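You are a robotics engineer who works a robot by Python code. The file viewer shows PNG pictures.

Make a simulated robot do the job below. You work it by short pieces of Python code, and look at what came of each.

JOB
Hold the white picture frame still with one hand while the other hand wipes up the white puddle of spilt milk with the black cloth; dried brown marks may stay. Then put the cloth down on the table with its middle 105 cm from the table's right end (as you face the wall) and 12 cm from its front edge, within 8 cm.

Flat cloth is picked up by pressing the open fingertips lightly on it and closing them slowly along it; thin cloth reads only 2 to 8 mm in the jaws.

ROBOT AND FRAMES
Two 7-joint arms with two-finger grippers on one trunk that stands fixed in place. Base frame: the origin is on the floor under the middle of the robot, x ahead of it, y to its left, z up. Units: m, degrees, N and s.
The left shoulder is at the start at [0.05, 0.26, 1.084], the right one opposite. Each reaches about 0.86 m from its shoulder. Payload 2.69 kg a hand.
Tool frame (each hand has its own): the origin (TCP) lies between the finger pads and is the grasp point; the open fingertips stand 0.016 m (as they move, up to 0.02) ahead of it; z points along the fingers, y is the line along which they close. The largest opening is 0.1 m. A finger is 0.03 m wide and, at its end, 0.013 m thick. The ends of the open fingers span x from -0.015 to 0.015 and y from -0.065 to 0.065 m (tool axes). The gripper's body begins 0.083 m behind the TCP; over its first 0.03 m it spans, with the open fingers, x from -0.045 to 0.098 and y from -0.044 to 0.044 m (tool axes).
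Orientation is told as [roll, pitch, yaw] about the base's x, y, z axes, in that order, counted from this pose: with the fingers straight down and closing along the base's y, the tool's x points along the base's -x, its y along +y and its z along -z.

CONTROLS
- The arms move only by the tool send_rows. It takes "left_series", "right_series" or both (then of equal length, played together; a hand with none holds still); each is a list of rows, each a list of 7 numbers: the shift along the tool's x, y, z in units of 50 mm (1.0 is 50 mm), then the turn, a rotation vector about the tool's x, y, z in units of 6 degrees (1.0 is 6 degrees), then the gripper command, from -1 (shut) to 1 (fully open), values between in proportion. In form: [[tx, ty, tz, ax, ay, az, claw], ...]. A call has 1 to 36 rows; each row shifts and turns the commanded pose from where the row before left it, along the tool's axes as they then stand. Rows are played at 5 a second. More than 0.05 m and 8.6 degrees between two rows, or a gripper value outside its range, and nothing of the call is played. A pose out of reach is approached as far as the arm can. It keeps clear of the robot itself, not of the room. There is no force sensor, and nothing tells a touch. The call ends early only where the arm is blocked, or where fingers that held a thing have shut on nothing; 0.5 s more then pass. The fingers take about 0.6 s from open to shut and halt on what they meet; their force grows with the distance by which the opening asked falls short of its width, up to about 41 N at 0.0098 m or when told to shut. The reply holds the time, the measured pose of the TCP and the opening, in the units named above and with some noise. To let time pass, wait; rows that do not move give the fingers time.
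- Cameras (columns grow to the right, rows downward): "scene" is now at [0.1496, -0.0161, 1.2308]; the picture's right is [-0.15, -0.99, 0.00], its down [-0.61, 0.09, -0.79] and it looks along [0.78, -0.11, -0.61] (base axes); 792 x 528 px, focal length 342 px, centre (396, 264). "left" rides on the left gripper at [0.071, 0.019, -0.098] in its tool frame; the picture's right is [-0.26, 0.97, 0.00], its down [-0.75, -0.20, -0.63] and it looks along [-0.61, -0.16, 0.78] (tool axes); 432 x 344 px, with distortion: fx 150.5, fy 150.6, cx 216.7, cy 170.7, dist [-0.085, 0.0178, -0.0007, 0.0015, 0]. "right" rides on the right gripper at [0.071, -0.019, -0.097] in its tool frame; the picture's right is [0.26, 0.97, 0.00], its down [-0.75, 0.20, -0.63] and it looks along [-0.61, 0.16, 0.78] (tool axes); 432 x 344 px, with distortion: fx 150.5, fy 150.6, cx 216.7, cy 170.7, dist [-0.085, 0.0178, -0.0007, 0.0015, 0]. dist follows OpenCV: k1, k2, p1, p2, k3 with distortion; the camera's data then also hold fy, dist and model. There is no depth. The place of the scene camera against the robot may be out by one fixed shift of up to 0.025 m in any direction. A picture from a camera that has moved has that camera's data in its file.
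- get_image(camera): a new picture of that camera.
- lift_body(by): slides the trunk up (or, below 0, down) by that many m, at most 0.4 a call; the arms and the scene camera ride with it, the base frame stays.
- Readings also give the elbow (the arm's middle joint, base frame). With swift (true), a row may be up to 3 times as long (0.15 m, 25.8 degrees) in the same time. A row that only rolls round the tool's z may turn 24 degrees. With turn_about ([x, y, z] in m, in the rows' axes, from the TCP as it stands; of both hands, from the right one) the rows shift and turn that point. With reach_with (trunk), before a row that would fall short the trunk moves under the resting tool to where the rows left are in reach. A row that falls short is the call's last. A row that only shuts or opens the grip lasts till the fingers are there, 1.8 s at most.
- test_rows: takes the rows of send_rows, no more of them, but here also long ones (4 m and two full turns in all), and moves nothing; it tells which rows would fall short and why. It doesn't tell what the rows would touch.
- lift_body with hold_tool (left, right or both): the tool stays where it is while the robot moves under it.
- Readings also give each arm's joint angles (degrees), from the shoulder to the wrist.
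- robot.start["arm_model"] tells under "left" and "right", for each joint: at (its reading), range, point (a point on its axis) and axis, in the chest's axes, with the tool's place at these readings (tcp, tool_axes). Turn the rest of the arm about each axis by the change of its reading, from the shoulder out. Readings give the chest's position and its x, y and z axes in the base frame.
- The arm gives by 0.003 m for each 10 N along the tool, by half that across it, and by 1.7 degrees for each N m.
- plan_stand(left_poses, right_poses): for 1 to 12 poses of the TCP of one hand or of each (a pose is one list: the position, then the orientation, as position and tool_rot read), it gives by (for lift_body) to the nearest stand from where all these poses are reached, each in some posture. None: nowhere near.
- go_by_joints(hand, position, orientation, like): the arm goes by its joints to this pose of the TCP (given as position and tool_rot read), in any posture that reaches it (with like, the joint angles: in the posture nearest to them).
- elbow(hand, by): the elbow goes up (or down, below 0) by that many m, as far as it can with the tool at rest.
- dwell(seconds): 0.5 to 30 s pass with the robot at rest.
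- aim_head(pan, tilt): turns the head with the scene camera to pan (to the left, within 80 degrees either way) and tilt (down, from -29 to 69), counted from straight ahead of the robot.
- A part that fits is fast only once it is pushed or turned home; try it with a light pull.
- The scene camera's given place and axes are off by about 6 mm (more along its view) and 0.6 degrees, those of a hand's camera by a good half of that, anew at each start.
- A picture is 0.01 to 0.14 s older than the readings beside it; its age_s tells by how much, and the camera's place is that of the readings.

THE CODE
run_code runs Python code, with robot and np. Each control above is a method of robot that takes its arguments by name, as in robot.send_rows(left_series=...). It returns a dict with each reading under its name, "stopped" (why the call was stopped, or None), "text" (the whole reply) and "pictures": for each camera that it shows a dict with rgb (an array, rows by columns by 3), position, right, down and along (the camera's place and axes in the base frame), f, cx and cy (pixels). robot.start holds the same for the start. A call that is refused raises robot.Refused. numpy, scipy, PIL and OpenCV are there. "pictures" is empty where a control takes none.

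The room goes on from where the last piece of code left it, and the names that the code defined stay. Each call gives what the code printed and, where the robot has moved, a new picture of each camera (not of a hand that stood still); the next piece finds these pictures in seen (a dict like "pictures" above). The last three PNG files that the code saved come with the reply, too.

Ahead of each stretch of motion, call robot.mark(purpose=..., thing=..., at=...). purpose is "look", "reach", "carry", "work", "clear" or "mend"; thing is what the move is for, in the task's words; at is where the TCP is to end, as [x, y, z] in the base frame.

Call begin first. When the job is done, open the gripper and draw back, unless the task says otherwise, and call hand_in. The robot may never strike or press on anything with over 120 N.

Request:
begin()

```text
The code runs in /workdir/runs/start0.
time_s: 0.0
left_position: [0.4723, 0.0452, 1.0475]
left_tool_rot: [0.0, 0.0, 0.1]
left_grip_width: 0.1001
left_joint angles: [98.9, 15.1, -72.9, 86.2, 97.8, -109.8, 73.9]
left_elbow: [0.3701, 0.3258, 1.1368]
right_position: [0.4877, -0.3763, 0.978]
right_tool_rot: [-0.1, 0.1, -0.1]
right_grip_width: 0.0999
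right_joint angles: [77.2, 57.8, -55.5, 96.3, -94.6, 114.1, -144.5]
right_elbow: [0.2359, -0.5324, 1.0516]
trunk travel left (down, up): [-0.142, 0.18]
chest position: [0.0006, -0.0001, 1.0855]
chest axes: [[1.0, -0.0002, 0.0], [0.0002, 1.0, 0.0], [0.0, 0.0, 1.0]]
head pan, tilt: [-8.3, 37.9]
at 0 s; pictures: scene, right, left
```

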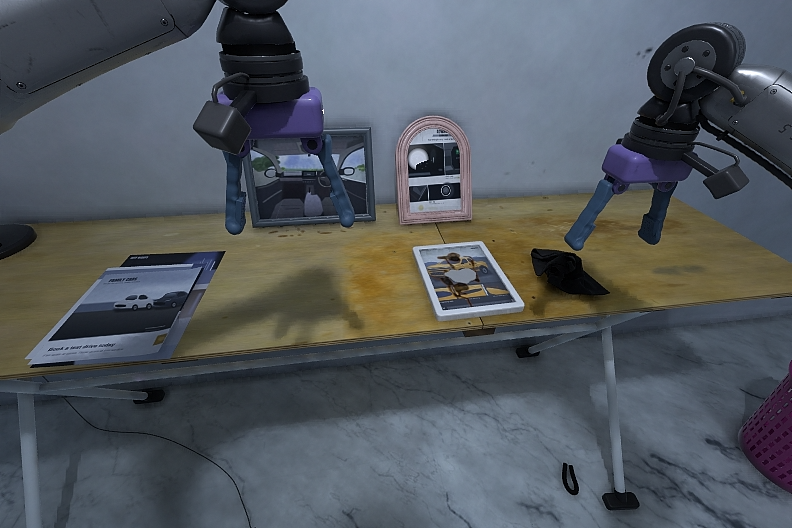

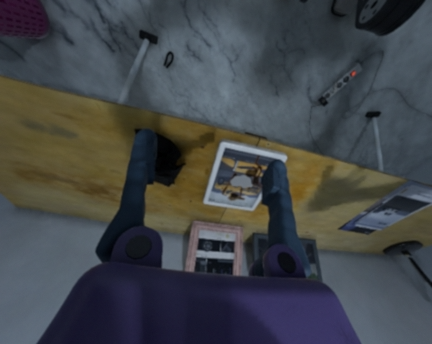

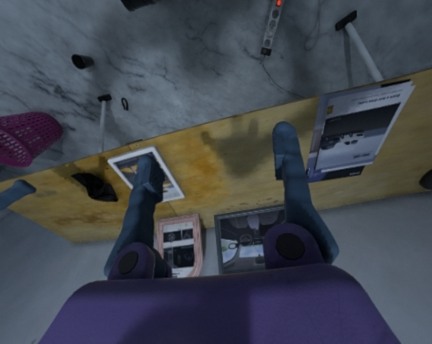

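```python
from PIL import Image
import cv2, json
S=robot.start
for k,v in S.items():
    if k not in('pictures',): print(k, v)
for c,p in S['pictures'].items():
    print(c,{k:(v if k!='rgb' else v.shape) for k,v in p.items()})
def crop(p,box,s,name):
    im=Image.fromarray(p['rgb']).crop(box)
    im=im.resize((int(im.width*s),int(im.height*s)),Image.BICUBIC); im.save(name)
P0=S['pictures']
crop(P0['scene'],(390,215,640,345),5,'a.png')
crop(P0['right'],(110,100,310,230),5,'b.png')
crop(P0['left'],(50,120,220,230),6,'c.png')
```

```text
stopped None
text time_s: 0.0
left_position: [0.4723, 0.0452, 1.0475]
left_tool_rot: [0.0, 0.0, 0.1]
left_grip_width: 0.1001
left_joint angles: [98.9, 15.1, -72.9, 86.2, 97.8, -109.8, 73.9]
left_elbow: [0.3701, 0.3258, 1.1368]
right_position: [0.4877, -0.3763, 0.978]
right_tool_rot: [-0.1, 0.1, -0.1]
right_grip_width: 0.0999
right_joint angles: [77.2, 57.8, -55.5, 96.3, -94.6, 114.1, -144.5]
right_elbow: [0.2359, -0.5324, 1.0516]
trunk travel left (down, up): [-0.142, 0.18]
chest position: [0.0006, -0.0001, 1.0855]
chest axes: [[1.0, -0.0002, 0.0], [0.0002, 1.0, 0.0], [0.0, 0.0, 1.0]]
head pan, tilt: [-8.3, 37.9]
time_s 0.0
left_position [0.4723, 0.0452, 1.0475]
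left_tool_rot [0.0, 0.0, 0.1]
left_grip_width 0.1001
left_joint angles [98.9, 15.1, -72.9, 86.2, 97.8, -109.8, 73.9]
left_elbow [0.3701, 0.3258, 1.1368]
right_position [0.4877, -0.3763, 0.978]
right_tool_rot [-0.1, 0.1, -0.1]
right_grip_width 0.0999
right_joint angles [77.2, 57.8, -55.5, 96.3, -94.6, 114.1, -144.5]
right_elbow [0.2359, -0.5324, 1.0516]
trunk travel left (down, up) [-0.142, 0.18]
chest position [0.0006, -0.0001, 1.0855]
chest axes [[1.0, -0.0002, 0.0], [0.0002, 1.0, 0.0], [0.0, 0.0, 1.0]]
head pan, tilt [-8.3, 37.9]
arm_model {'left': {'at': [98.91, 15.12, -72.9, 86.22, 97.82, -109.77, 73.88], 'range': [[-66.0, 170.0], [-23.0, 147.0], [-147.0, 147.0], [2.0, 144.0], [-164.0, 164.0], [-115.0, 115.0], [-172.0, 172.0]], 'point': [[0.05, 0.1914, 0.0], [0.05, 0.26, 0.0], [0.1444, 0.2858, 0.0148], [0.3687, 0.3276, 0.0559], [0.4145, 0.2415, 0.0931], [0.4717, 0.0449, 0.1668], [0.4717, 0.0449, 0.1118]], 'axis': [[0.0, -1.0, 0.0], [-0.155, 0.0, 0.9879], [-0.9537, -0.2608, -0.1496], [0.2239, -0.2839, -0.9324], [-0.2631, 0.9035, -0.3383], [-0.9602, -0.2794, 0.0005], [0.0005, 0.0002, 1.0]], 'slides': [False, False, False, False, False, False, False], 'tcp': [0.4716, 0.0449, -0.0382], 'tool_axes': [[-1.0, -0.0019, 0.0005], [-0.0019, 1.0, -0.0002], [-0.0005, -0.0002, -1.0]]}, 'right': {'at': [77.19, 57.79, -55.54, 96.32, -94.62, 114.07, -144.49], 'range': [[-66.0, 170.0], [-23.0, 147.0], [-147.0, 147.0], [2.0, 144.0], [-164.0, 164.0], [-115.0, 115.0], [-172.0, 172.0]], 'point': [[0.05, -0.1914, 0.0], [0.05, -0.26, 0.0], [0.1015, -0.3438, -0.0117], [0.2376, -0.5304, -0.031], [0.3259, -0.492, 0.0092], [0.4877, -0.3767, 0.0979], [0.4877, -0.3767, 0.0429]], 'axis': [[0.0, -1.0, 0.0], [-0.2217, 0.0, -0.9751], [0.5197, -0.8461, -0.1181], [-0.2841, -0.3015, 0.9102], [0.7436, 0.5299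, 0.4077], [-0.5804, 0.8144, 0.0001], [-0.0002, 0.0, -1.0]], 'slides': [False, False, False, False, False, False, False], 'tcp': [0.4876, -0.3767, -0.1071], 'tool_axes': [[-1.0, 0.0005, 0.0002], [0.0005, 1.0, 0.0], [-0.0002, 0.0, -1.0]]}}
scene {'position': array([ 0.1496, -0.0161,  1.2308]), 'right': array([-0.1453, -0.9894,  0.    ]), 'down': array([-0.608 ,  0.0893, -0.7889]), 'along': array([ 0.7805, -0.1146, -0.6146]), 'f': 341.7, 'cx': 396.0, 'cy': 264.0, 'age_s': 0.042, 'rgb': (528, 792, 3)}
right {'position': array([ 0.4176, -0.3962,  1.0745]), 'right': array([-2.578e-01,  9.662e-01,  6.000e-04]), 'down': array([0.7506, 0.1999, 0.6297]), 'along': array([ 0.6084,  0.1628, -0.7768]), 'f': 150.5, 'cx': 216.7, 'cy': 170.7, 'fy': 150.6, 'dist': array([-0.085 ,  0.0178, -0.0007,  0.0015,  0.    ]), 'model': 'radial', 'age_s': 0.027, 'rgb': (344, 432, 3)}
left {'position': array([0.4004, 0.0642, 1.1431]), 'right': array([ 2.556e-01,  9.668e-01, -3.000e-04]), 'down': array([ 0.7517, -0.1985,  0.629 ]), 'along': array([ 0.608 , -0.1609, -0.7774]), 'f': 150.5, 'cx': 216.7, 'cy': 170.7, 'fy': 150.6, 'dist': array([-0.085 ,  0.0178, -0.0007,  0.0015,  0.    ]), 'model': 'radial', 'age_s': 0.039, 'rgb': (344, 432, 3)}
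at 0 s; pictures: a.png, b.png, c.png
```

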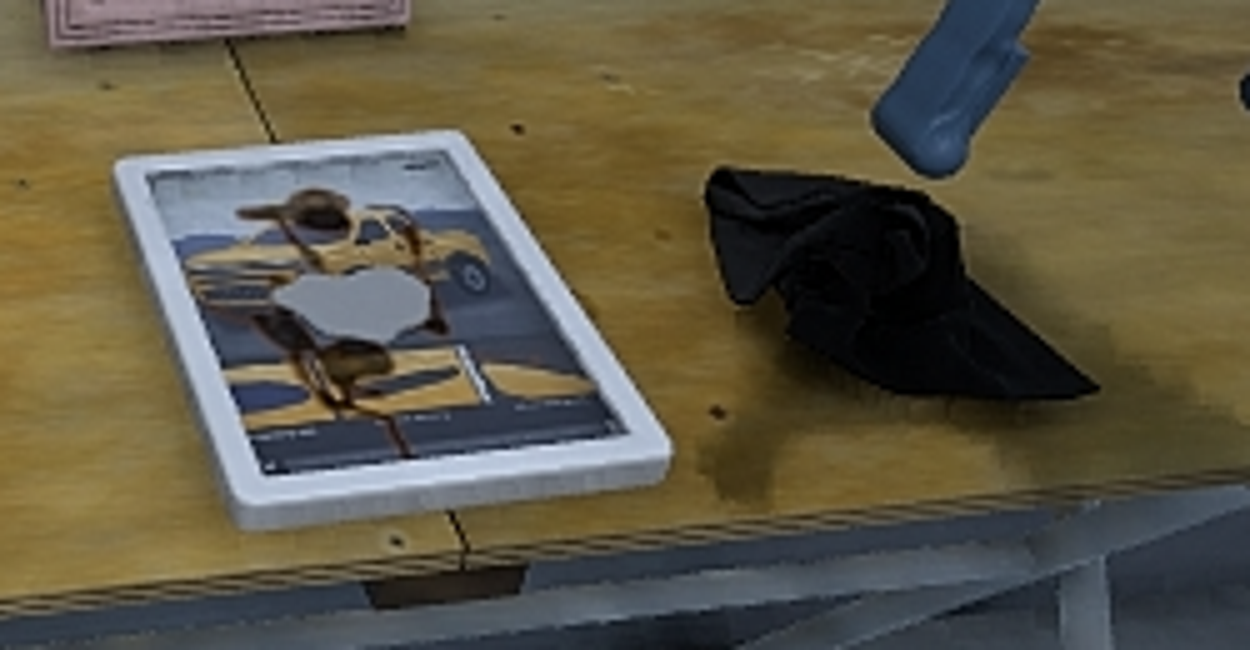

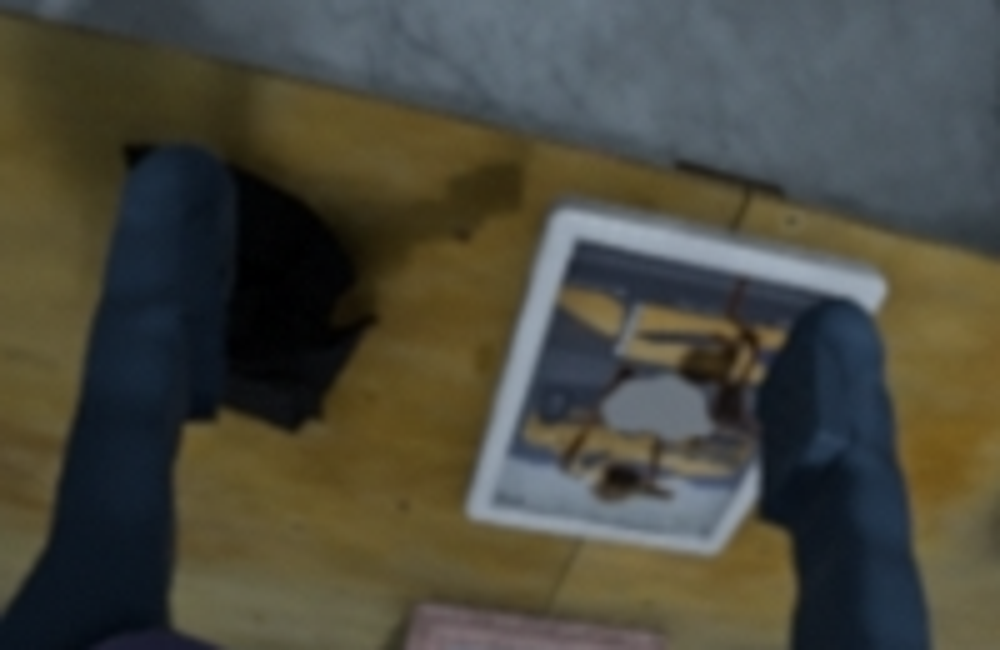

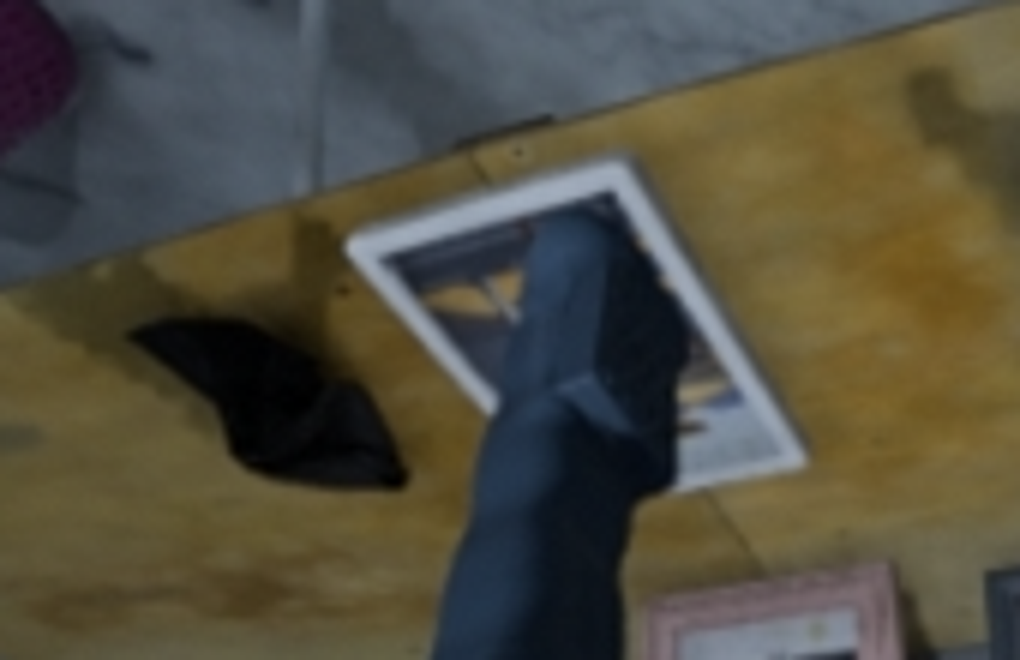

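```python
def ray(p,uv):
    uv=np.array(uv,float)
    K=np.array([[p['f'],0,p['cx']],[0,p.get('fy',p['f']),p['cy']],[0,0,1]])
    d=p.get('dist',None)
    if d is None: xy=np.array([(uv[0]-p['cx'])/p['f'],(uv[1]-p['cy'])/p['f']])
    else: xy=cv2.undistortPointsIter(uv.reshape(1,1,2),K,np.array(d),None,None,(3,100,1e-9)).ravel()
    v=xy[0]*np.array(p['right'])+xy[1]*np.array(p['down'])+np.array(p['along'])
    return np.array(p['position']),v/np.linalg.norm(v)
def proj(p,X):
    X=np.atleast_2d(X)-p['position']
    c=np.stack([X@p['right'],X@p['down'],X@p['along']],1)
    K=np.array([[p['f'],0,p['cx']],[0,p.get('fy',p['f']),p['cy']],[0,0,1]])
    d=p.get('dist',np.zeros(5))
    return cv2.projectPoints(c,np.zeros(3),np.zeros(3),K,np.array(d,float))[0].reshape(-1,2)
def onz(p,uv,z):
    o,v=ray(p,uv); return o+v*(z-o[2])/v[2]
def tri(obs):
    A=np.zeros((3,3));b=np.zeros(3);R=[]
    for p,uv in obs:
        o,v=ray(p,uv);M=np.eye(3)-np.outer(v,v);A+=M;b+=M@o;R.append((o,M))
    X=np.linalg.solve(A,b)
    return X,[round(float(np.linalg.norm(M@(X-o))),4) for o,M in R]
np.set_printoptions(precision=4,suppress=True)
sc=lambda x,y:(390+x/5-.5,215+y/5-.5)
rc=lambda x,y:(110+x/5-.5,100+y/5-.5)
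lc=lambda x,y:(50+x/6-.5,120+y/6-.5)
s,r,l=P0['scene'],P0['right'],P0['left']
F={'nearL':[(s,sc(236,505)),(r,rc(888,278)),(l,lc(625,157))],
'nearR':[(s,sc(677,452)),(r,rc(556,205)),(l,lc(345,242))],
'farR':[(s,sc(459,128)),(r,rc(466,515))],
'farL':[(s,sc(112,160)),(r,rc(716,555)),(l,lc(808,464))],
'screw':[(s,sc(396,541)),(r,rc(792,221)),(l,lc(518,151))],
'knot':[(s,sc(717,412)),(r,rc(463,235)),(l,lc(343,291))],
'knot2':[(s,sc(517,128)),(r,rc(404,505))],
'clothtip':[(s,sc(1100,388)),(r,rc(124,149)),(l,lc(128,335))],
'clothtip2':[(s,sc(740,305)),(r,rc(376,319))],
'clothtip3':[(s,sc(718,170)),(r,rc(296,431)),(l,lc(405,487))],
'puddle':[(s,sc(358,303)),(r,rc(657,408))],
}
for k,o in F.items(): print(k,*tri(o), tri(o[1:])[0] if len(o)==3 else '')
crop(s,(0,150,400,420),3,'a.png')
crop(s,(396,150,792,420),3,'b.png')
im=(255*(s['rgb']/255.)**0.45).astype(np.uint8)
crop({'rgb':im},(520,235,620,305),12,'c.png')
```

```text
nearL [ 0.5695 -0.1651  0.7607] [0.0126, 0.006, 0.0094] [ 0.566  -0.1718  0.7587]
nearR [ 0.5719 -0.3393  0.7641] [0.0118, 0.006, 0.0087] [ 0.5683 -0.3453  0.7638]
farR [ 0.8313 -0.3361  0.7424] [0.0031, 0.0031] 
farL [ 0.7984 -0.1614  0.7627] [0.0122, 0.0047, 0.0097] [ 0.7934 -0.1683  0.7641]
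screw [ 0.5559 -0.2234  0.75  ] [0.0112, 0.0056, 0.0094] [ 0.5526 -0.2296  0.7497]
knot [ 0.6049 -0.3764  0.7516] [0.0127, 0.0064, 0.0088] [ 0.6011 -0.3827  0.753 ]
knot2 [ 0.8536 -0.3786  0.7242] [0.0024, 0.0024] 
clothtip [ 0.5928 -0.5338  0.7587] [0.0114, 0.0076, 0.0074] [ 0.5909 -0.5403  0.7594]
clothtip2 [ 0.6841 -0.4175  0.7364] [0.0037, 0.0037] 
clothtip3 [ 0.7537 -0.4464  0.7609] [0.0123, 0.0063, 0.0076] [ 0.7498 -0.452   0.7622]
puddle [ 0.7018 -0.2442  0.7436] [0.0038, 0.0038]
at 0 s; pictures: a.png, b.png, c.png
```

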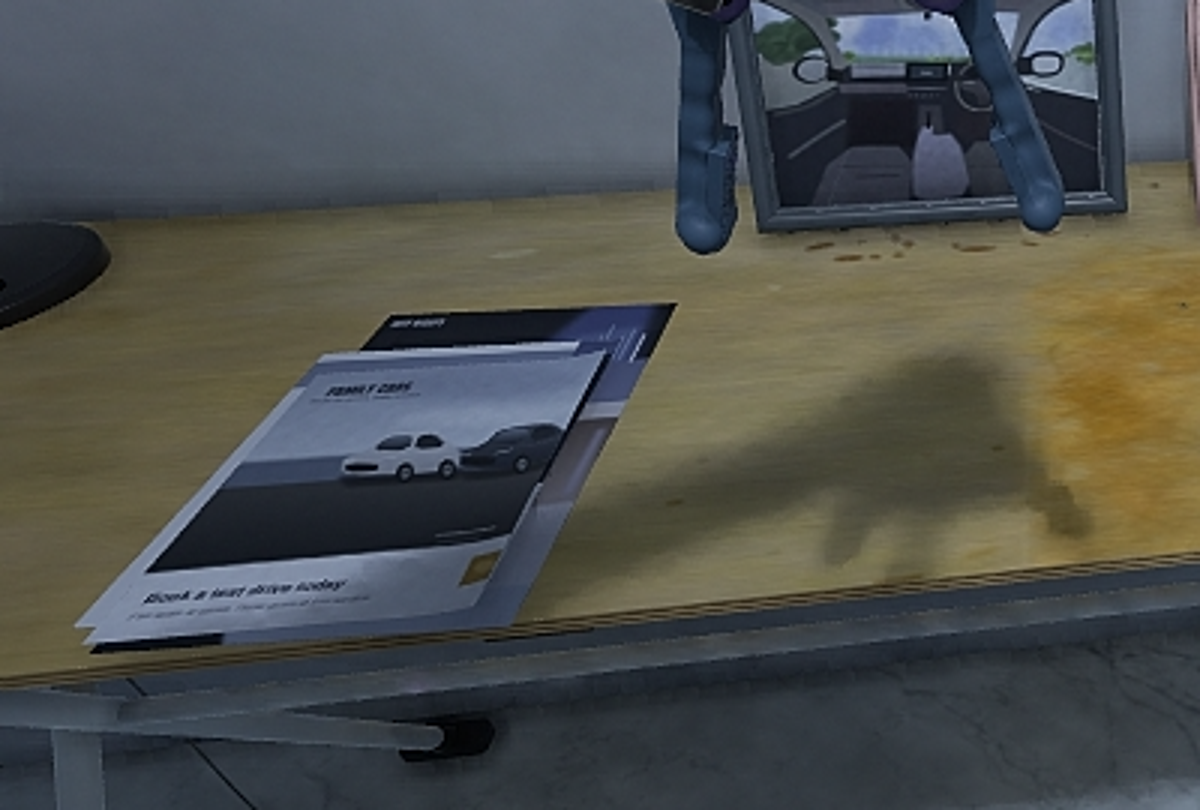

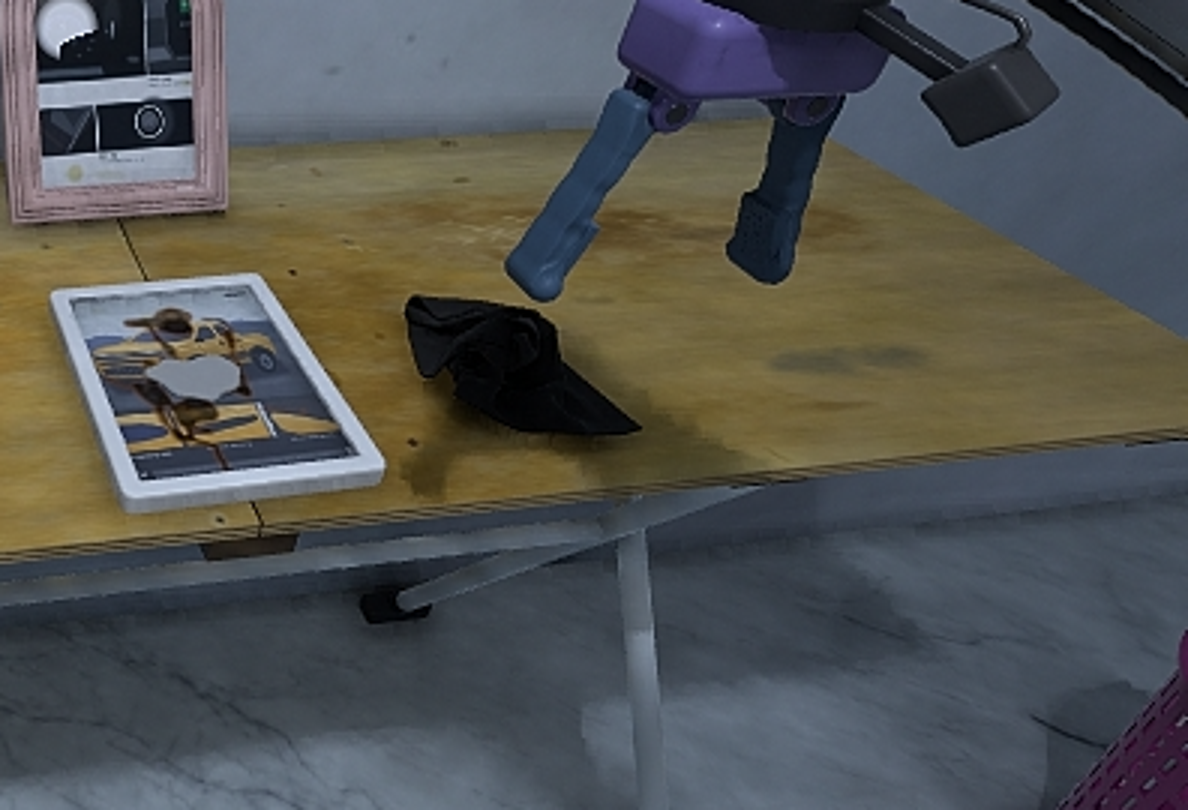

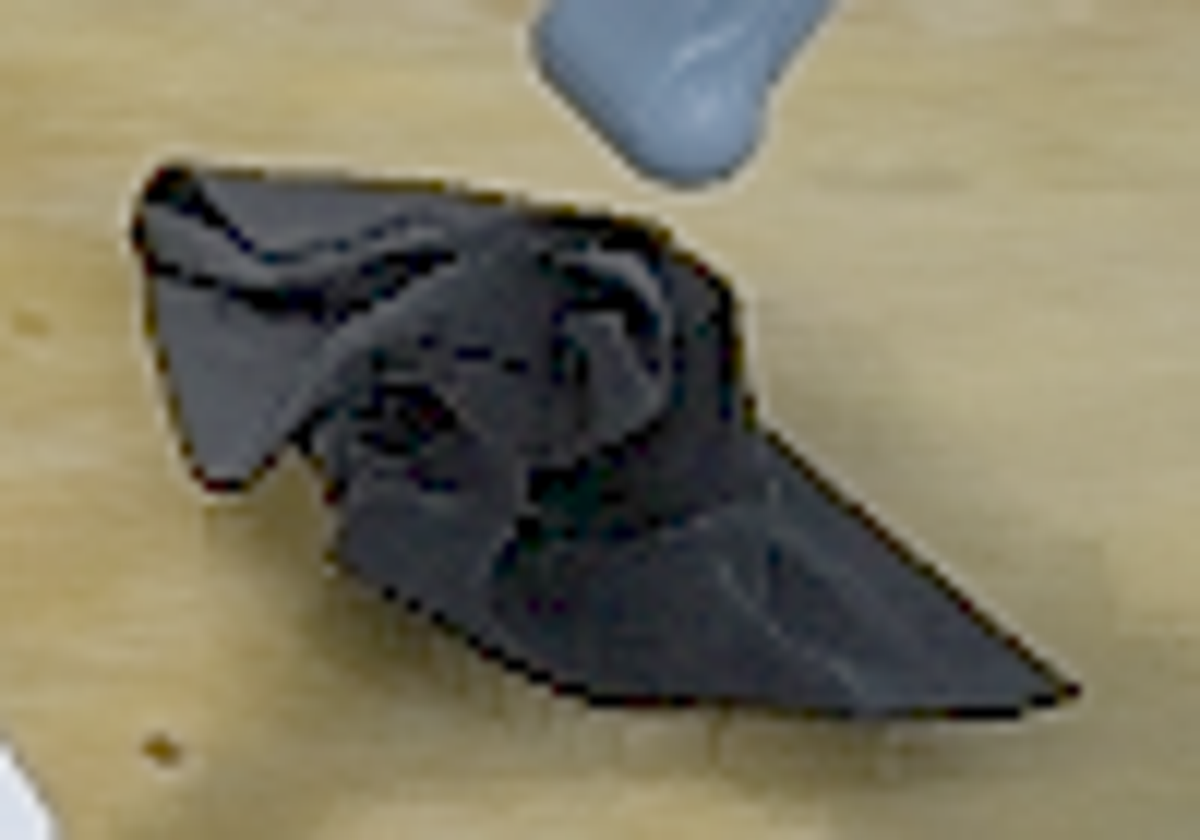

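```python
from scipy.spatial.transform import Rotation as Rot
from PIL import ImageDraw
R0=np.diag([-1.,1,-1])
def Rm(rpy): return Rot.from_euler('xyz',rpy,degrees=True).as_matrix()@R0
def overlay(p,box,sf,pts,name,gamma=1):
    a=(255*(p['rgb']/255.)**gamma).astype(np.uint8)
    im=Image.fromarray(a).crop(box); im=im.resize((int(im.width*sf),int(im.height*sf)),Image.BICUBIC)
    d=ImageDraw.Draw(im)
    if len(pts):
      for u,v in proj(p,np.array(pts,float)):
        x=(u+.5-box[0])*sf;y=(v+.5-box[1])*sf
        d.ellipse([x-3,y-3,x+3,y+3],fill='red')
    im.save(name)
def tips(S,h):
    R=Rm(S[h+'_tool_rot']);t=np.array(S[h+'_position']);w=S[h+'_grip_width']/2
    return [t+R@np.array([x,sg*(w+y),z]) for sg in(-1,1) for x in(-.015,0,.015) for y in (0,.013) for z in (.016,)]
overlay(s,(205,160,375,250),7,tips(S,'left'),'a.png',.7)
overlay(s,(545,180,695,265),8,tips(S,'right'),'b.png',.7)
overlay(r,(100,100,320,260),5,tips(S,'right'),'c.png',.7)
```

```text
at 0 s; pictures: a.png, b.png, c.png
```

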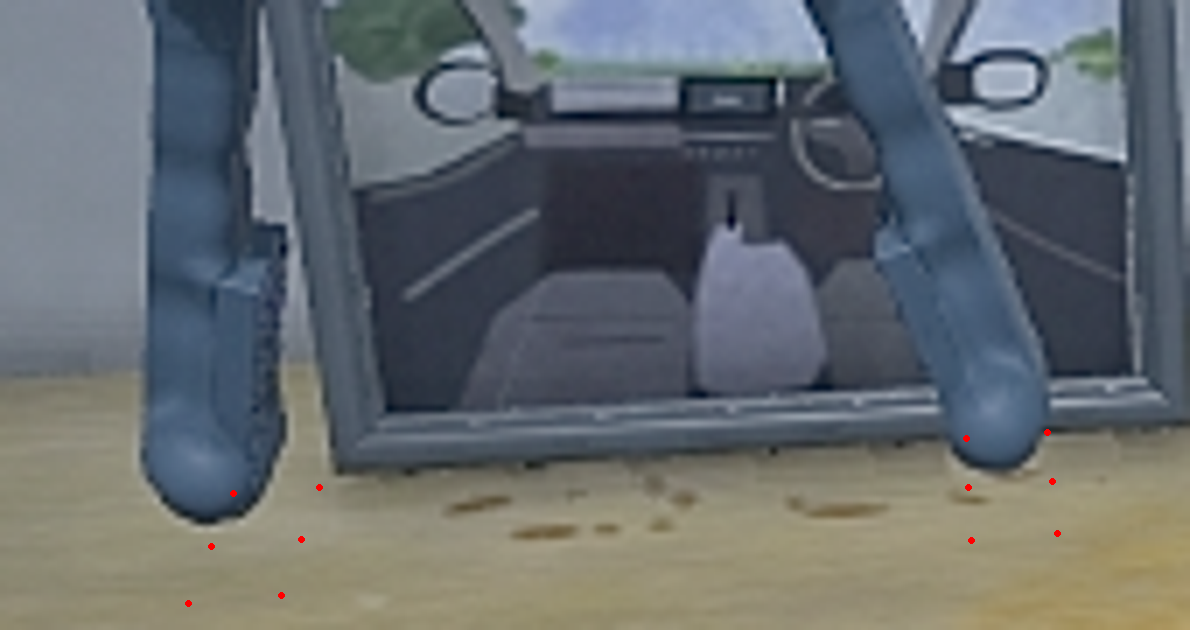

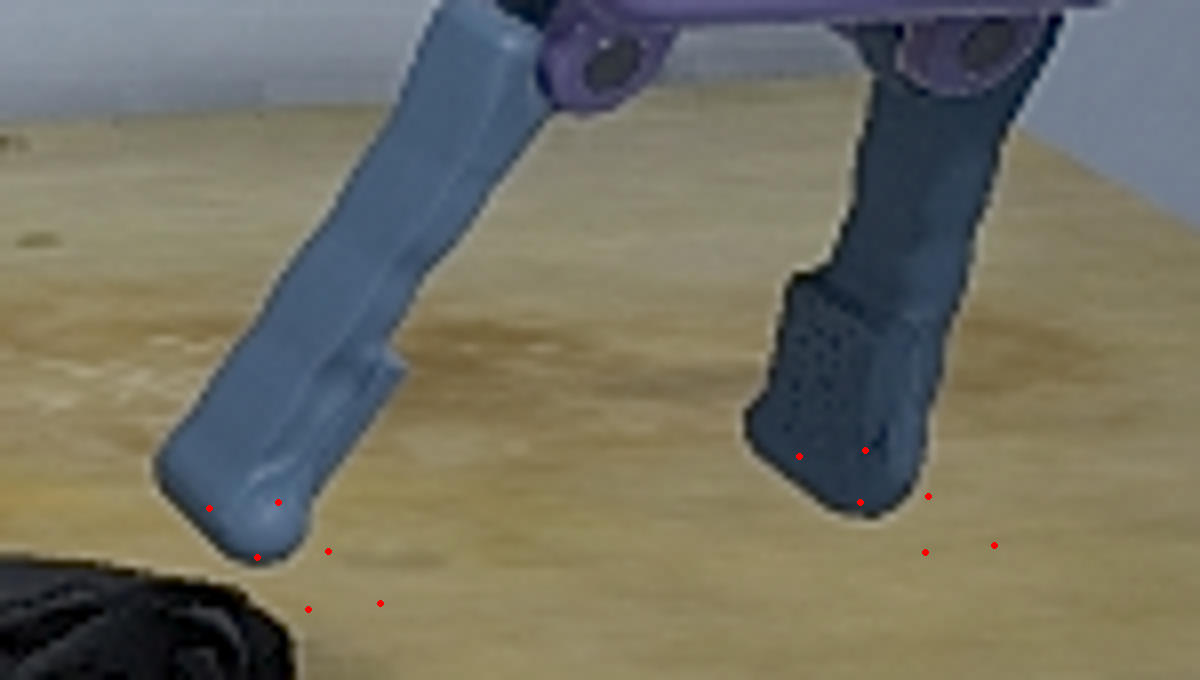

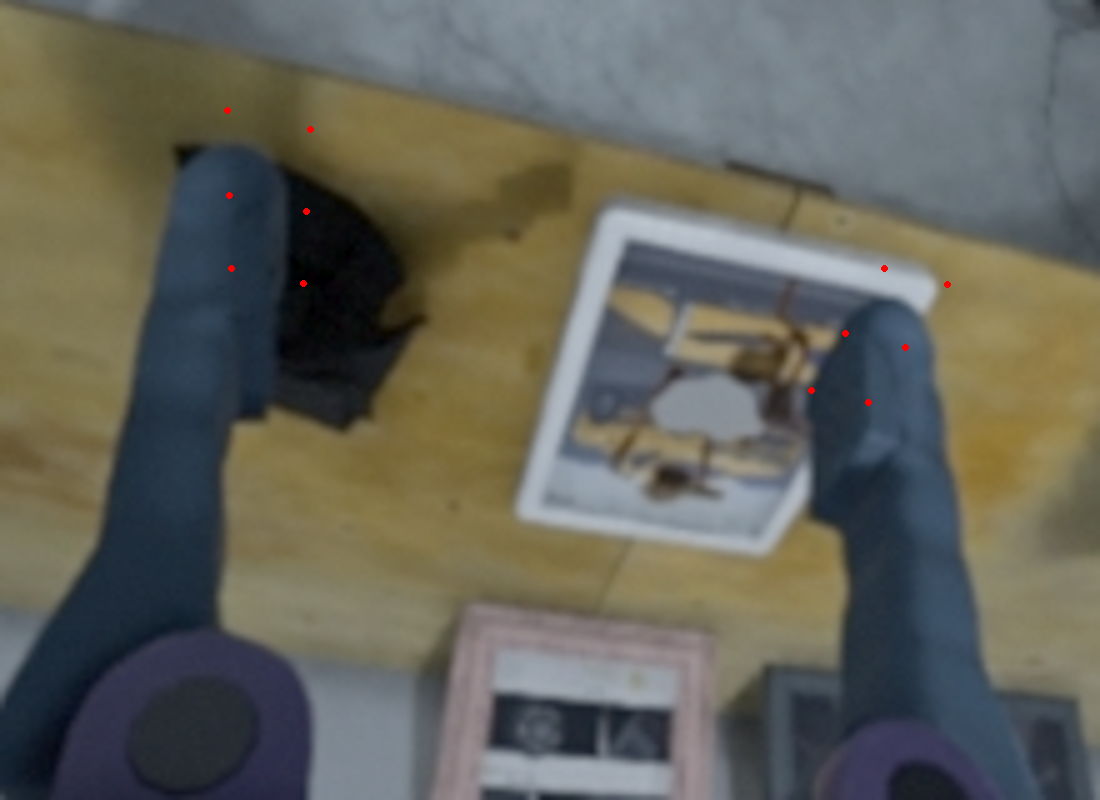

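```python
def avg(cam,n=6):
    ps=[robot.get_image(camera=cam) for i in range(n)]
    ps=[q['pictures'][cam] for q in ps]
    p=dict(ps[-1]); p['rgb']=np.mean([q['rgb'] for q in ps],0).round().astype(np.uint8)
    for k in('position','right','down','along'): p[k]=np.mean([q[k] for q in ps],0)
    return p
overlay(r,(0,0,432,300),3.5,[],'a.png',.7)
overlay(l,(0,0,432,300),3.5,[],'b.png',.7)
overlay(s,(0,100,792,528),2,[],'c.png',.7)
```

```text
at 0 s; pictures: a.png, b.png, c.png
```

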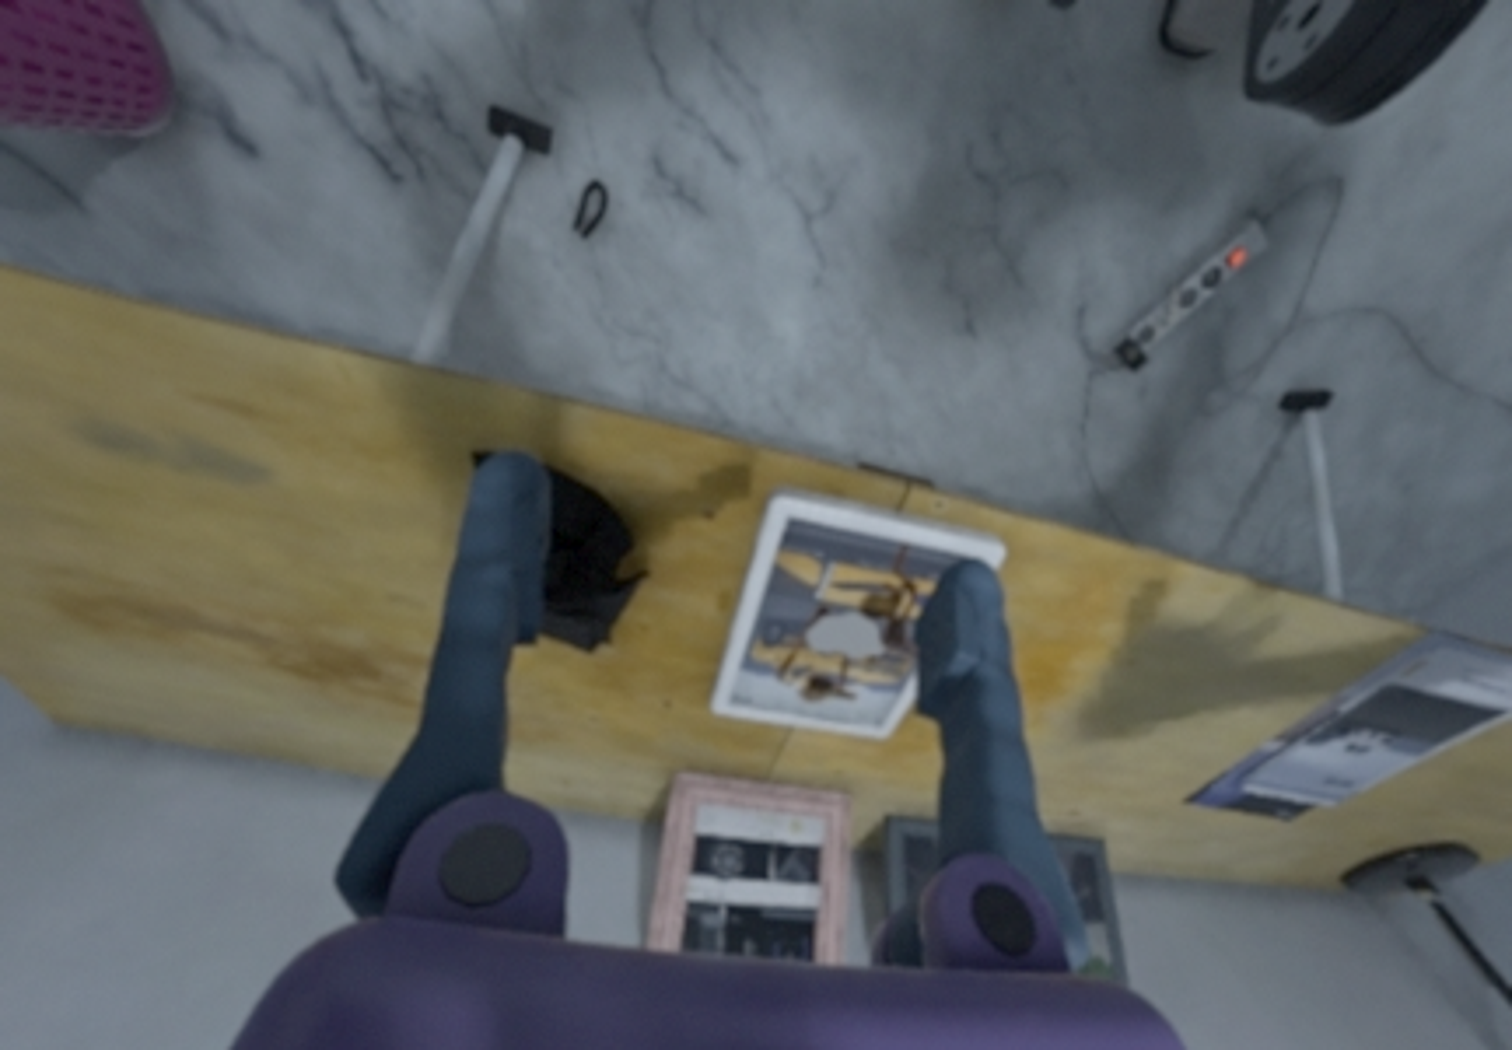

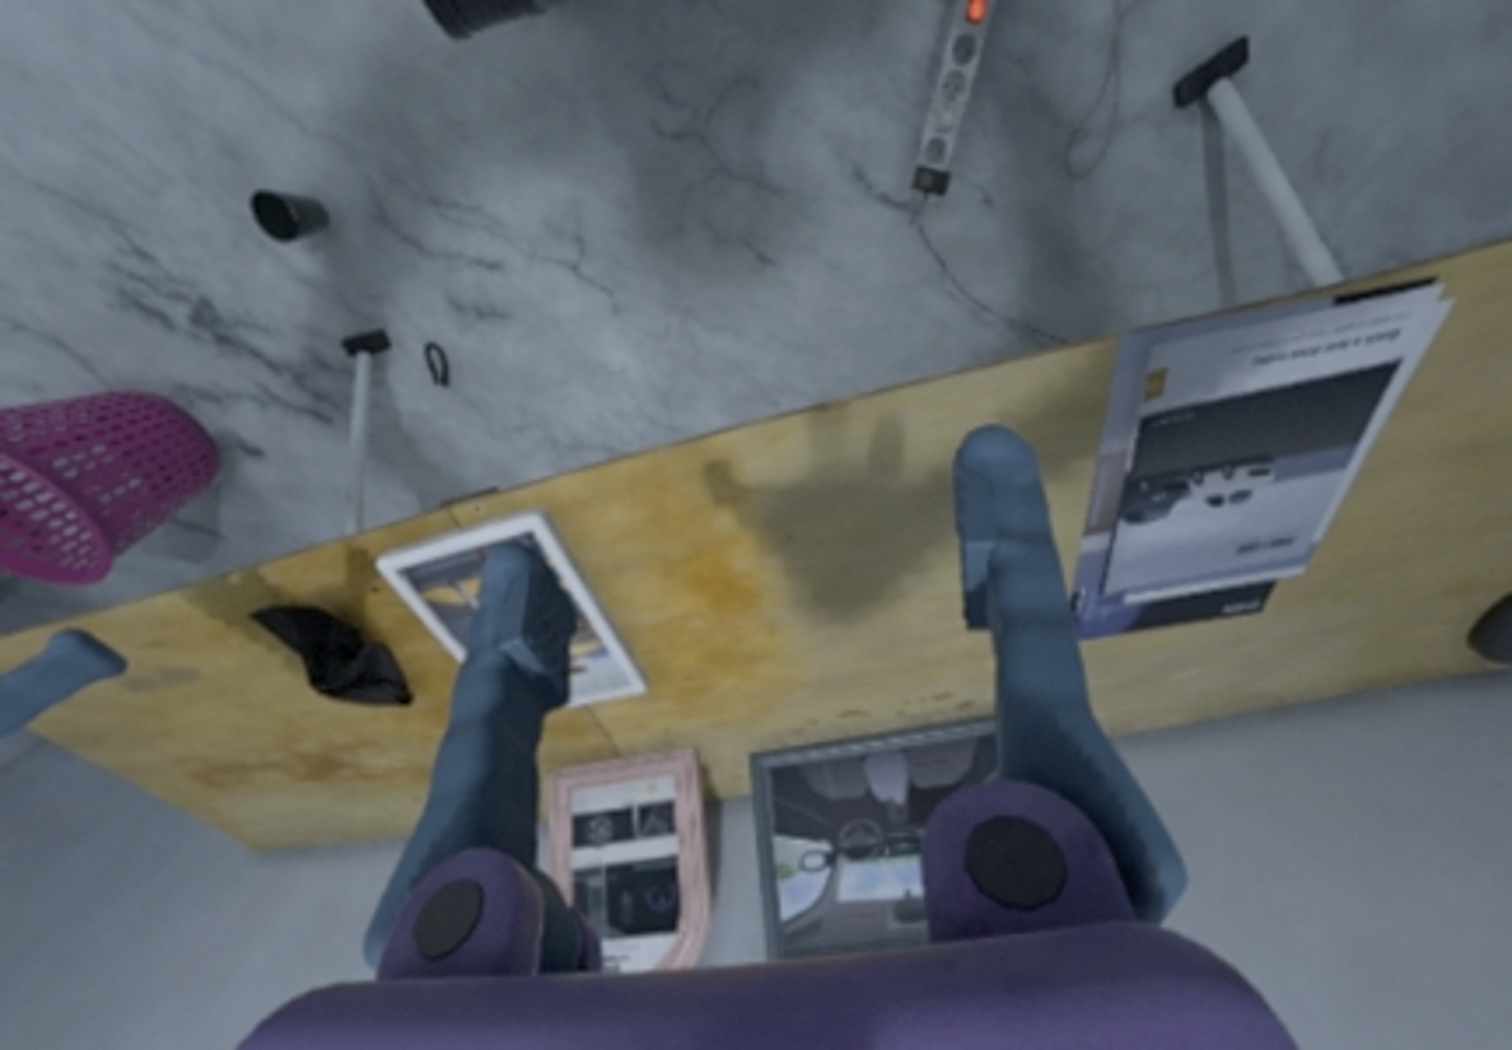

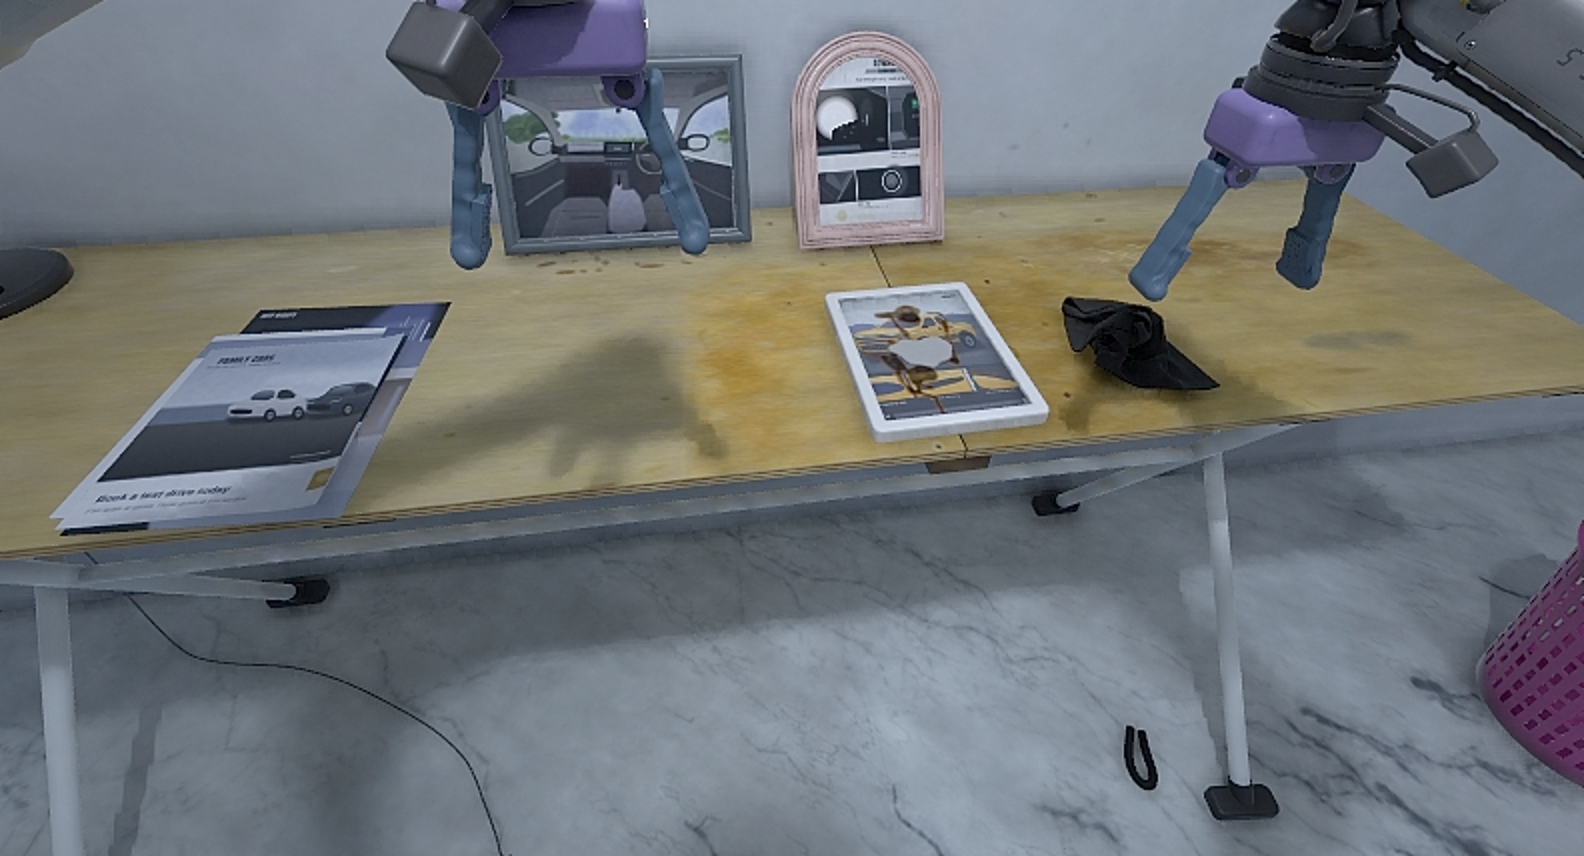

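```python
from scipy.optimize import least_squares
s2=lambda x,y:(x/2-.5,100+y/2-.5)
h2=lambda x,y:(x/3.5-.5,y/3.5-.5)
IM={'s0':(s,'scene'),'r0':(r,'right'),'l0':(l,'left')}
nm={id(s):'s0',id(r):'r0',id(l):'l0'}
OB={k:{nm[id(p)]:uv for p,uv in o} for k,o in F.items()}
del OB['clothtip2'],OB['clothtip3']
OB.update({'U1':dict(s0=s2(1146,787),r0=h2(597,183),l0=h2(431,344)),
'U2':dict(s0=s2(1135,728),r0=h2(581,233),l0=h2(442,385)),
'foot':dict(s0=s2(1241,798),r0=h2(520,128),l0=h2(366,343)),
'red':dict(r0=h2(1238,258),l0=h2(976,8)),
'footL':dict(r0=h2(1306,401),l0=h2(1212,72)),
'pap1':dict(s0=s2(451,302),r0=h2(1185,801)),
'pap2':dict(s0=s2(260,310),r0=h2(1287,821),l0=h2(1262,614)),
'pap3':dict(s0=s2(61,535),l0=h2(1437,278)),
'pap4':dict(s0=s2(320,479),l0=h2(1156,383)),
'pinkL':dict(s0=s2(801,249),r0=h2(850,791),l0=h2(696,747)),
'pinkR':dict(s0=s2(944,241),r0=h2(678,771),l0=h2(552,769)),
'greyR':dict(s0=s2(751,241),r0=h2(888,815),l0=h2(751,753)),
'greyL':dict(s0=s2(505,255),r0=h2(1106,838)),
'seam':dict(s0=s2(967,451),r0=h2(908,482),l0=h2(449,508)),
'tabFR':dict(r0=h2(55,722),l0=h2(257,851)),
})
ZC={'screw':('t',0),'knot':('t',0),'knot2':('t',0),'pap1':('t',.001),'pap2':('t',.001),'pap3':('t',.001),'seam':('t',0),'tabFR':('t',0),
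'nearL':('f',0),'nearR':('f',0),'farL':('f',0),'farR':('f',0),'U1':('0',.006),'U2':('0',.006)}
def corr(p,e):
    q=dict(p);A=np.stack([p['right'],p['down'],p['along']],1)
    q['position']=p['position']+A@e[:3]
    A=A@Rot.from_rotvec(e[3:]).as_matrix()
    q['right'],q['down'],q['along']=A.T
    return q
TIP=[('s0',S,'left',1,1,(205+205/7-.5,160+468/7-.5)),('s0',S,'left',1,-1,(205+997/7-.5,160+420/7-.5)),
('s0',S,'right',1,1,(545+260/8-.5,180+515/8-.5)),('s0',S,'right',1,-1,(545+870/8-.5,180+470/8-.5)),
('r0',S,'right',-1,-1,(100+230/5-.5,100+200/5-.5)),('r0',S,'right',-1,1,(100+886/5-.5,100+343/5-.5)),
('l0',S,'left',-1,1,h2(995,465)),('l0',S,'left',-1,-1,h2(512,572))]
def BA():
    keys=list(OB)
    x0=np.concatenate([np.zeros(18),[.75,.765,.007,.0575,.009]]+[tri([(IM[i][0],uv) for i,uv in OB[k].items()])[0] for k in keys])
    def res(x,verbose=False):
        E={'scene':x[:6],'right':x[6:12],'left':x[12:18]}
        C={i:corr(p,E[c]) for i,(p,c) in IM.items()}
        out=[x[:3]/.014,x[3:6]/.007,x[6:9]/.0025,x[9:12]/.004,x[12:15]/.0025,x[15:18]/.004,(x[20:23]-[.007,.0575,.009])/.002]
        Z={'t':x[18],'f':x[19],'0':0}
        for j,k in enumerate(keys):
            X=x[23+3*j:26+3*j]
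            e=[(proj(C[i],X)[0]-uv)/.6 for i,uv in OB[k].items()];out+=e
            if k in ZC: out.append([(X[2]-Z[ZC[k][0]]-ZC[k][1])/(.001 if ZC[k][0]!='0' else .004)])
            if verbose: print(k,X,np.round(np.concatenate(e)*.6,1))
        for i,St,h,sx,sy,uv in TIP:
            X=np.array(St[h+'_position'])+Rm(St[h+'_tool_rot'])@(x[20:23]*[sx,sy,1])
            out.append((proj(C[i],X)[0]-uv)/1.)
            if verbose: print(i,h,out[-1])
        return np.concatenate(out)
    o=least_squares(res,x0,loss='soft_l1',x_scale=.01);x=o.x
    res(x,True); sd=np.sqrt(np.diag(np.linalg.inv(o.jac.T@o.jac)))
    print(x[:18].reshape(3,6),x[18:23],sd[18:23])
    return {'scene':x[:6],'right':x[6:12],'left':x[12:18]},x[18],x[19],{k:x[23+3*j:26+3*j] for j,k in enumerate(keys)}
E,ZT,ZF,PT=BA()
cs,cr,cl=corr(s,E['scene']),corr(r,E['right']),corr(l,E['left'])
for n,p,uv in [('front',cs,s2(0,552)),('front',cs,s2(400,508)),('front',cs,s2(800,468)),('front',cs,s2(1200,427)),('front',cs,s2(1580,386)),('front',cr,h2(0,264)),('front',cl,h2(1500,238)),
 ('right',cs,s2(1350,196)),('right',cs,s2(1583,325)),('right',cl,h2(30,731)),('right',cr,h2(2,675))]:
    print(n,onz(p,uv,ZT))
```

```text
nearL [ 0.5746 -0.1649  0.762 ] [0.4 0.3 0.4 0.9 0.1 0.2]
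nearR [ 0.5781 -0.3408  0.7623] [-0.   0.5 -0.   0.4 -0.2  0.2]
farR [ 0.8086 -0.3364  0.7622] [ 0.   0.2 -0.   0.3]
farL [ 0.8042 -0.1615  0.7624] [ 0.2 -0.  -0.1 -0.5  0.6  0.1]
screw [ 0.5616 -0.2239  0.7484] [-0.   0.1 -0.2 -0.2  0.3 -0. ]
knot [ 0.6123 -0.3789  0.7481] [ 0.2  0.1 -0.   0.2  0.4 -0.2]
knot2 [ 0.826  -0.3763  0.7479] [0.1 0.1 0.1 0.2]
clothtip [ 0.6025 -0.5431  0.7511] [-0.5 -0.3 -0.2 -0.6 -0.1  0. ]
puddle [ 0.6897 -0.2479  0.7577] [-0. -0. -0. -0.]
U1 [ 0.4699 -0.6494  0.0042] [ 0.3 -0.5  1.  -0.2  0.1 -0.3]
U2 [ 0.5513 -0.6762  0.0066] [-0.1  0.1 -0.3 -0.   0.1 -0.1]
foot [ 0.4279 -0.775   0.0234] [ 0.1  0.2  0.1  0.3 -0.2  0.2]
red [0.2704 0.4353 0.0481] [ 0.1 -0.2  0.1  0.1]
footL [0.4294 0.8199 0.0117] [ 0.1 -0.3  0.1  0.2]
pap1 [0.862  0.2799 0.7494] [-0.2  0.3 -1.5  0. ]
pap2 [0.8774 0.4942 0.7488] [ 0.1 -0.3  0.2 -0.  -0.  -0.3]
pap3 [0.5667 0.5108 0.7489] [ 0.1 -0.1  0.1 -0.1]
pap4 [0.5937 0.3249 0.7546] [0.  0.  0.1 0. ]
pinkL [ 0.9252 -0.1516  0.7529] [-0.2  0.2 -0.2  0.6 -0.4 -0.1]
pinkR [ 0.9225 -0.3506  0.7551] [-0.1 -0.7 -0.  -0.5 -0.  -0.3]
greyR [ 0.9578 -0.0883  0.7524] [-0.1 -0.2  0.  -0.6 -0.1  0.1]
greyL [0.953  0.2317 0.7569] [-0.  -0.   0.  -0.1]
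seam [ 0.5536 -0.2501  0.7474] [ 0.3 -0.1  0.4  0.8 -0.2 -0.3]
tabFR [ 1.0543 -1.0496  0.7479] [ 0.   0.2 -0.1 -0.1]
s0 left [-0.3756 -0.006 ]
s0 left [-0.0902 -0.311 ]
s0 right [-0.4943  0.3471]
s0 right [-0.0568 -0.0881]
r0 right [ 0.0885 -0.338 ]
r0 right [-0.1288  0.0879]
l0 left [-0.3581 -0.0985]
l0 left [0.4731 1.4898]
[[-0.0021  0.0068 -0.      0.0073  0.0157 -0.0086]
 [ 0.0014  0.0043  0.0004  0.0007  0.0033  0.0031]
 [ 0.0057  0.0098  0.0076  0.0011  0.0028  0.002 ]] [0.748  0.7622 0.0005 0.0583 0.0091] [0.0023 0.0023 0.0009 0.0005 0.0017]
front [0.5563 0.5477 0.748 ]
front [0.5574 0.2516 0.748 ]
front [ 0.554  -0.0907  0.748 ]
front [ 0.5513 -0.4877  0.748 ]
front [ 0.5511 -0.9322  0.748 ]
front [ 0.5527 -0.802   0.748 ]
front [0.5523 0.5367 0.748 ]
right [ 0.986  -1.0441  0.748 ]
right [ 0.6436 -1.0528  0.748 ]
right [ 0.6895 -1.0547  0.748 ]
right [ 0.9721 -1.0496  0.748 ]
at 0 s; pictures: none, as the robot has not moved
```

```python
TIP=[(i,St,h,1,sy,uv) for i,St,h,sx,sy,uv in TIP]
E,ZT,ZF,PT=BA()
cs,cr,cl=corr(s,E['scene']),corr(r,E['right']),corr(l,E['left'])
for n,p,uv in [('front',cs,s2(0,552)),('front',cs,s2(400,508)),('front',cs,s2(800,468)),('front',cs,s2(1200,427)),('front',cs,s2(1580,386)),('front',cr,h2(0,264)),('front',cl,h2(1500,238)),
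 ('right',cs,s2(1350,196)),('right',cs,s2(1583,325)),('right',cl,h2(30,731)),('right',cr,h2(2,675))]:
    print(n,onz(p,uv,ZT))
def ortho(p,z,xr,yr,name,res=.0005,gamma=.5,grid=.05):
    xs=np.arange(xr[1],xr[0],-res);ys=np.arange(yr[1],yr[0],-res)
    X,Y=np.meshgrid(xs,ys,indexing='ij')
    uv=proj(p,np.stack([X.ravel(),Y.ravel(),np.full(X.size,z)],1)).astype(np.float32).reshape(X.shape+(2,))
    a=(255*(p['rgb']/255.)**gamma).astype(np.uint8)
    im=Image.fromarray(cv2.remap(a,uv[...,0],uv[...,1],cv2.INTER_CUBIC));d=ImageDraw.Draw(im)
    for x in np.arange(np.ceil(xr[0]/grid)*grid,xr[1],grid):
        v=(xr[1]-x)/res;d.line([0,v,im.width,v],fill=(0,255,0));d.text((2,v),'%.2f'%x,fill='red')
    for y in np.arange(np.ceil(yr[0]/grid)*grid,yr[1],grid):
        u=(yr[1]-y)/res;d.line([u,0,u,im.height],fill=(0,255,0));d.text((u+2,2),'%.2f'%y,fill='red')
    if name: im.save(name)
    return im
ortho(cs,ZT+.01,(.53,.85),(-.62,-.1),'a.png')
ortho(cr,ZT+.01,(.53,.85),(-.62,-.1),'b.png')
ortho(cl,ZT+.01,(.53,.85),(-.62,-.1),'c.png')
```

```text
nearL [ 0.5672 -0.1648  0.7618] [0.4 0.4 0.4 0.9 0.1 0.3]
nearR [ 0.5707 -0.3407  0.7622] [-0.   0.6 -0.   0.4 -0.2  0.2]
farR [ 0.8009 -0.3361  0.7621] [0.1 0.2 0.  0.4]
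farL [ 0.7965 -0.1613  0.7623] [ 0.2 -0.  -0.  -0.4  0.6  0.1]
screw [ 0.5542 -0.2238  0.7483] [-0.   0.1 -0.2 -0.1  0.3  0. ]
knot [ 0.6048 -0.3787  0.7481] [ 0.2  0.1  0.   0.2  0.4 -0.1]
knot2 [ 0.8181 -0.3758  0.7479] [0.1 0.1 0.1 0.2]
clothtip [ 0.595  -0.5425  0.7512] [-0.5 -0.2 -0.2 -0.6 -0.1  0.1]
puddle [ 0.6823 -0.2478  0.7575] [0. 0. 0. 0.]
U1 [ 0.4621 -0.6493  0.0041] [ 0.3 -0.5  0.9 -0.3  0.1 -0.4]
U2 [ 0.5434 -0.6759  0.0066] [-0.1  0.  -0.3 -0.1  0.1 -0.1]
foot [ 0.4202 -0.7749  0.0231] [ 0.   0.1  0.1  0.2 -0.3  0.2]
red [0.2627 0.4348 0.0489] [ 0.1 -0.1  0.   0.1]
footL [0.4214 0.8189 0.0128] [ 0.1 -0.3  0.1  0.2]
pap1 [0.8539 0.2796 0.7494] [-0.2  0.4 -1.4  0. ]
pap2 [0.8693 0.4938 0.7487] [ 0.1 -0.4  0.2 -0.  -0.  -0.3]
pap3 [0.5591 0.5106 0.7489] [ 0.1 -0.1  0.1 -0.1]
pap4 [0.5857 0.3244 0.7551] [0.1 0.  0.1 0. ]
pinkL [ 0.9176 -0.1515  0.7525] [-0.2  0.2 -0.2  0.6 -0.4 -0.2]
pinkR [ 0.9148 -0.3502  0.7548] [-0.1 -0.7 -0.  -0.5 -0.  -0.3]
greyR [ 0.9501 -0.0881  0.752 ] [-0.1 -0.2  0.  -0.6 -0.   0.1]
greyL [0.9452 0.2317 0.7565] [-0.  -0.   0.  -0.1]
seam [ 0.5462 -0.25    0.7474] [ 0.3 -0.1  0.4  0.8 -0.2 -0.2]
tabFR [ 1.0457 -1.0475  0.7479] [ 0.   0.2 -0.1 -0.2]
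s0 left [-0.2757 -0.1459]
s0 left [-0.3913 -0.4154]
s0 right [-0.349   0.2069]
s0 right [-0.1404 -0.1979]
r0 right [-0.0736 -0.8268]
r0 right [ 0.0909 -0.2305]
l0 left [-0.3713 -0.2709]
l0 left [0.3781 1.3347]
[[-0.0009  0.0105 -0.0053  0.006   0.0154 -0.0089]
 [ 0.0033 -0.0012 -0.0036  0.0013  0.0038  0.0031]
 [ 0.0037  0.004   0.0033  0.0013  0.0029  0.0017]] [0.7479 0.7621 0.0073 0.0581 0.0091] [0.0023 0.0023 0.0017 0.0005 0.0017]
front [0.5489 0.5476 0.7479]
front [0.55   0.2515 0.7479]
front [ 0.5467 -0.0907  0.7479]
front [ 0.5441 -0.4875  0.7479]
front [ 0.544  -0.9316  0.7479]
front [ 0.5453 -0.8011  0.7479]
front [0.5445 0.5363 0.7479]
right [ 0.9776 -1.042   0.7479]
right [ 0.6364 -1.0518  0.7479]
right [ 0.682  -1.0535  0.7479]
right [ 0.9637 -1.0474  0.7479]
at 0 s; pictures: a.png, b.png, c.png
```

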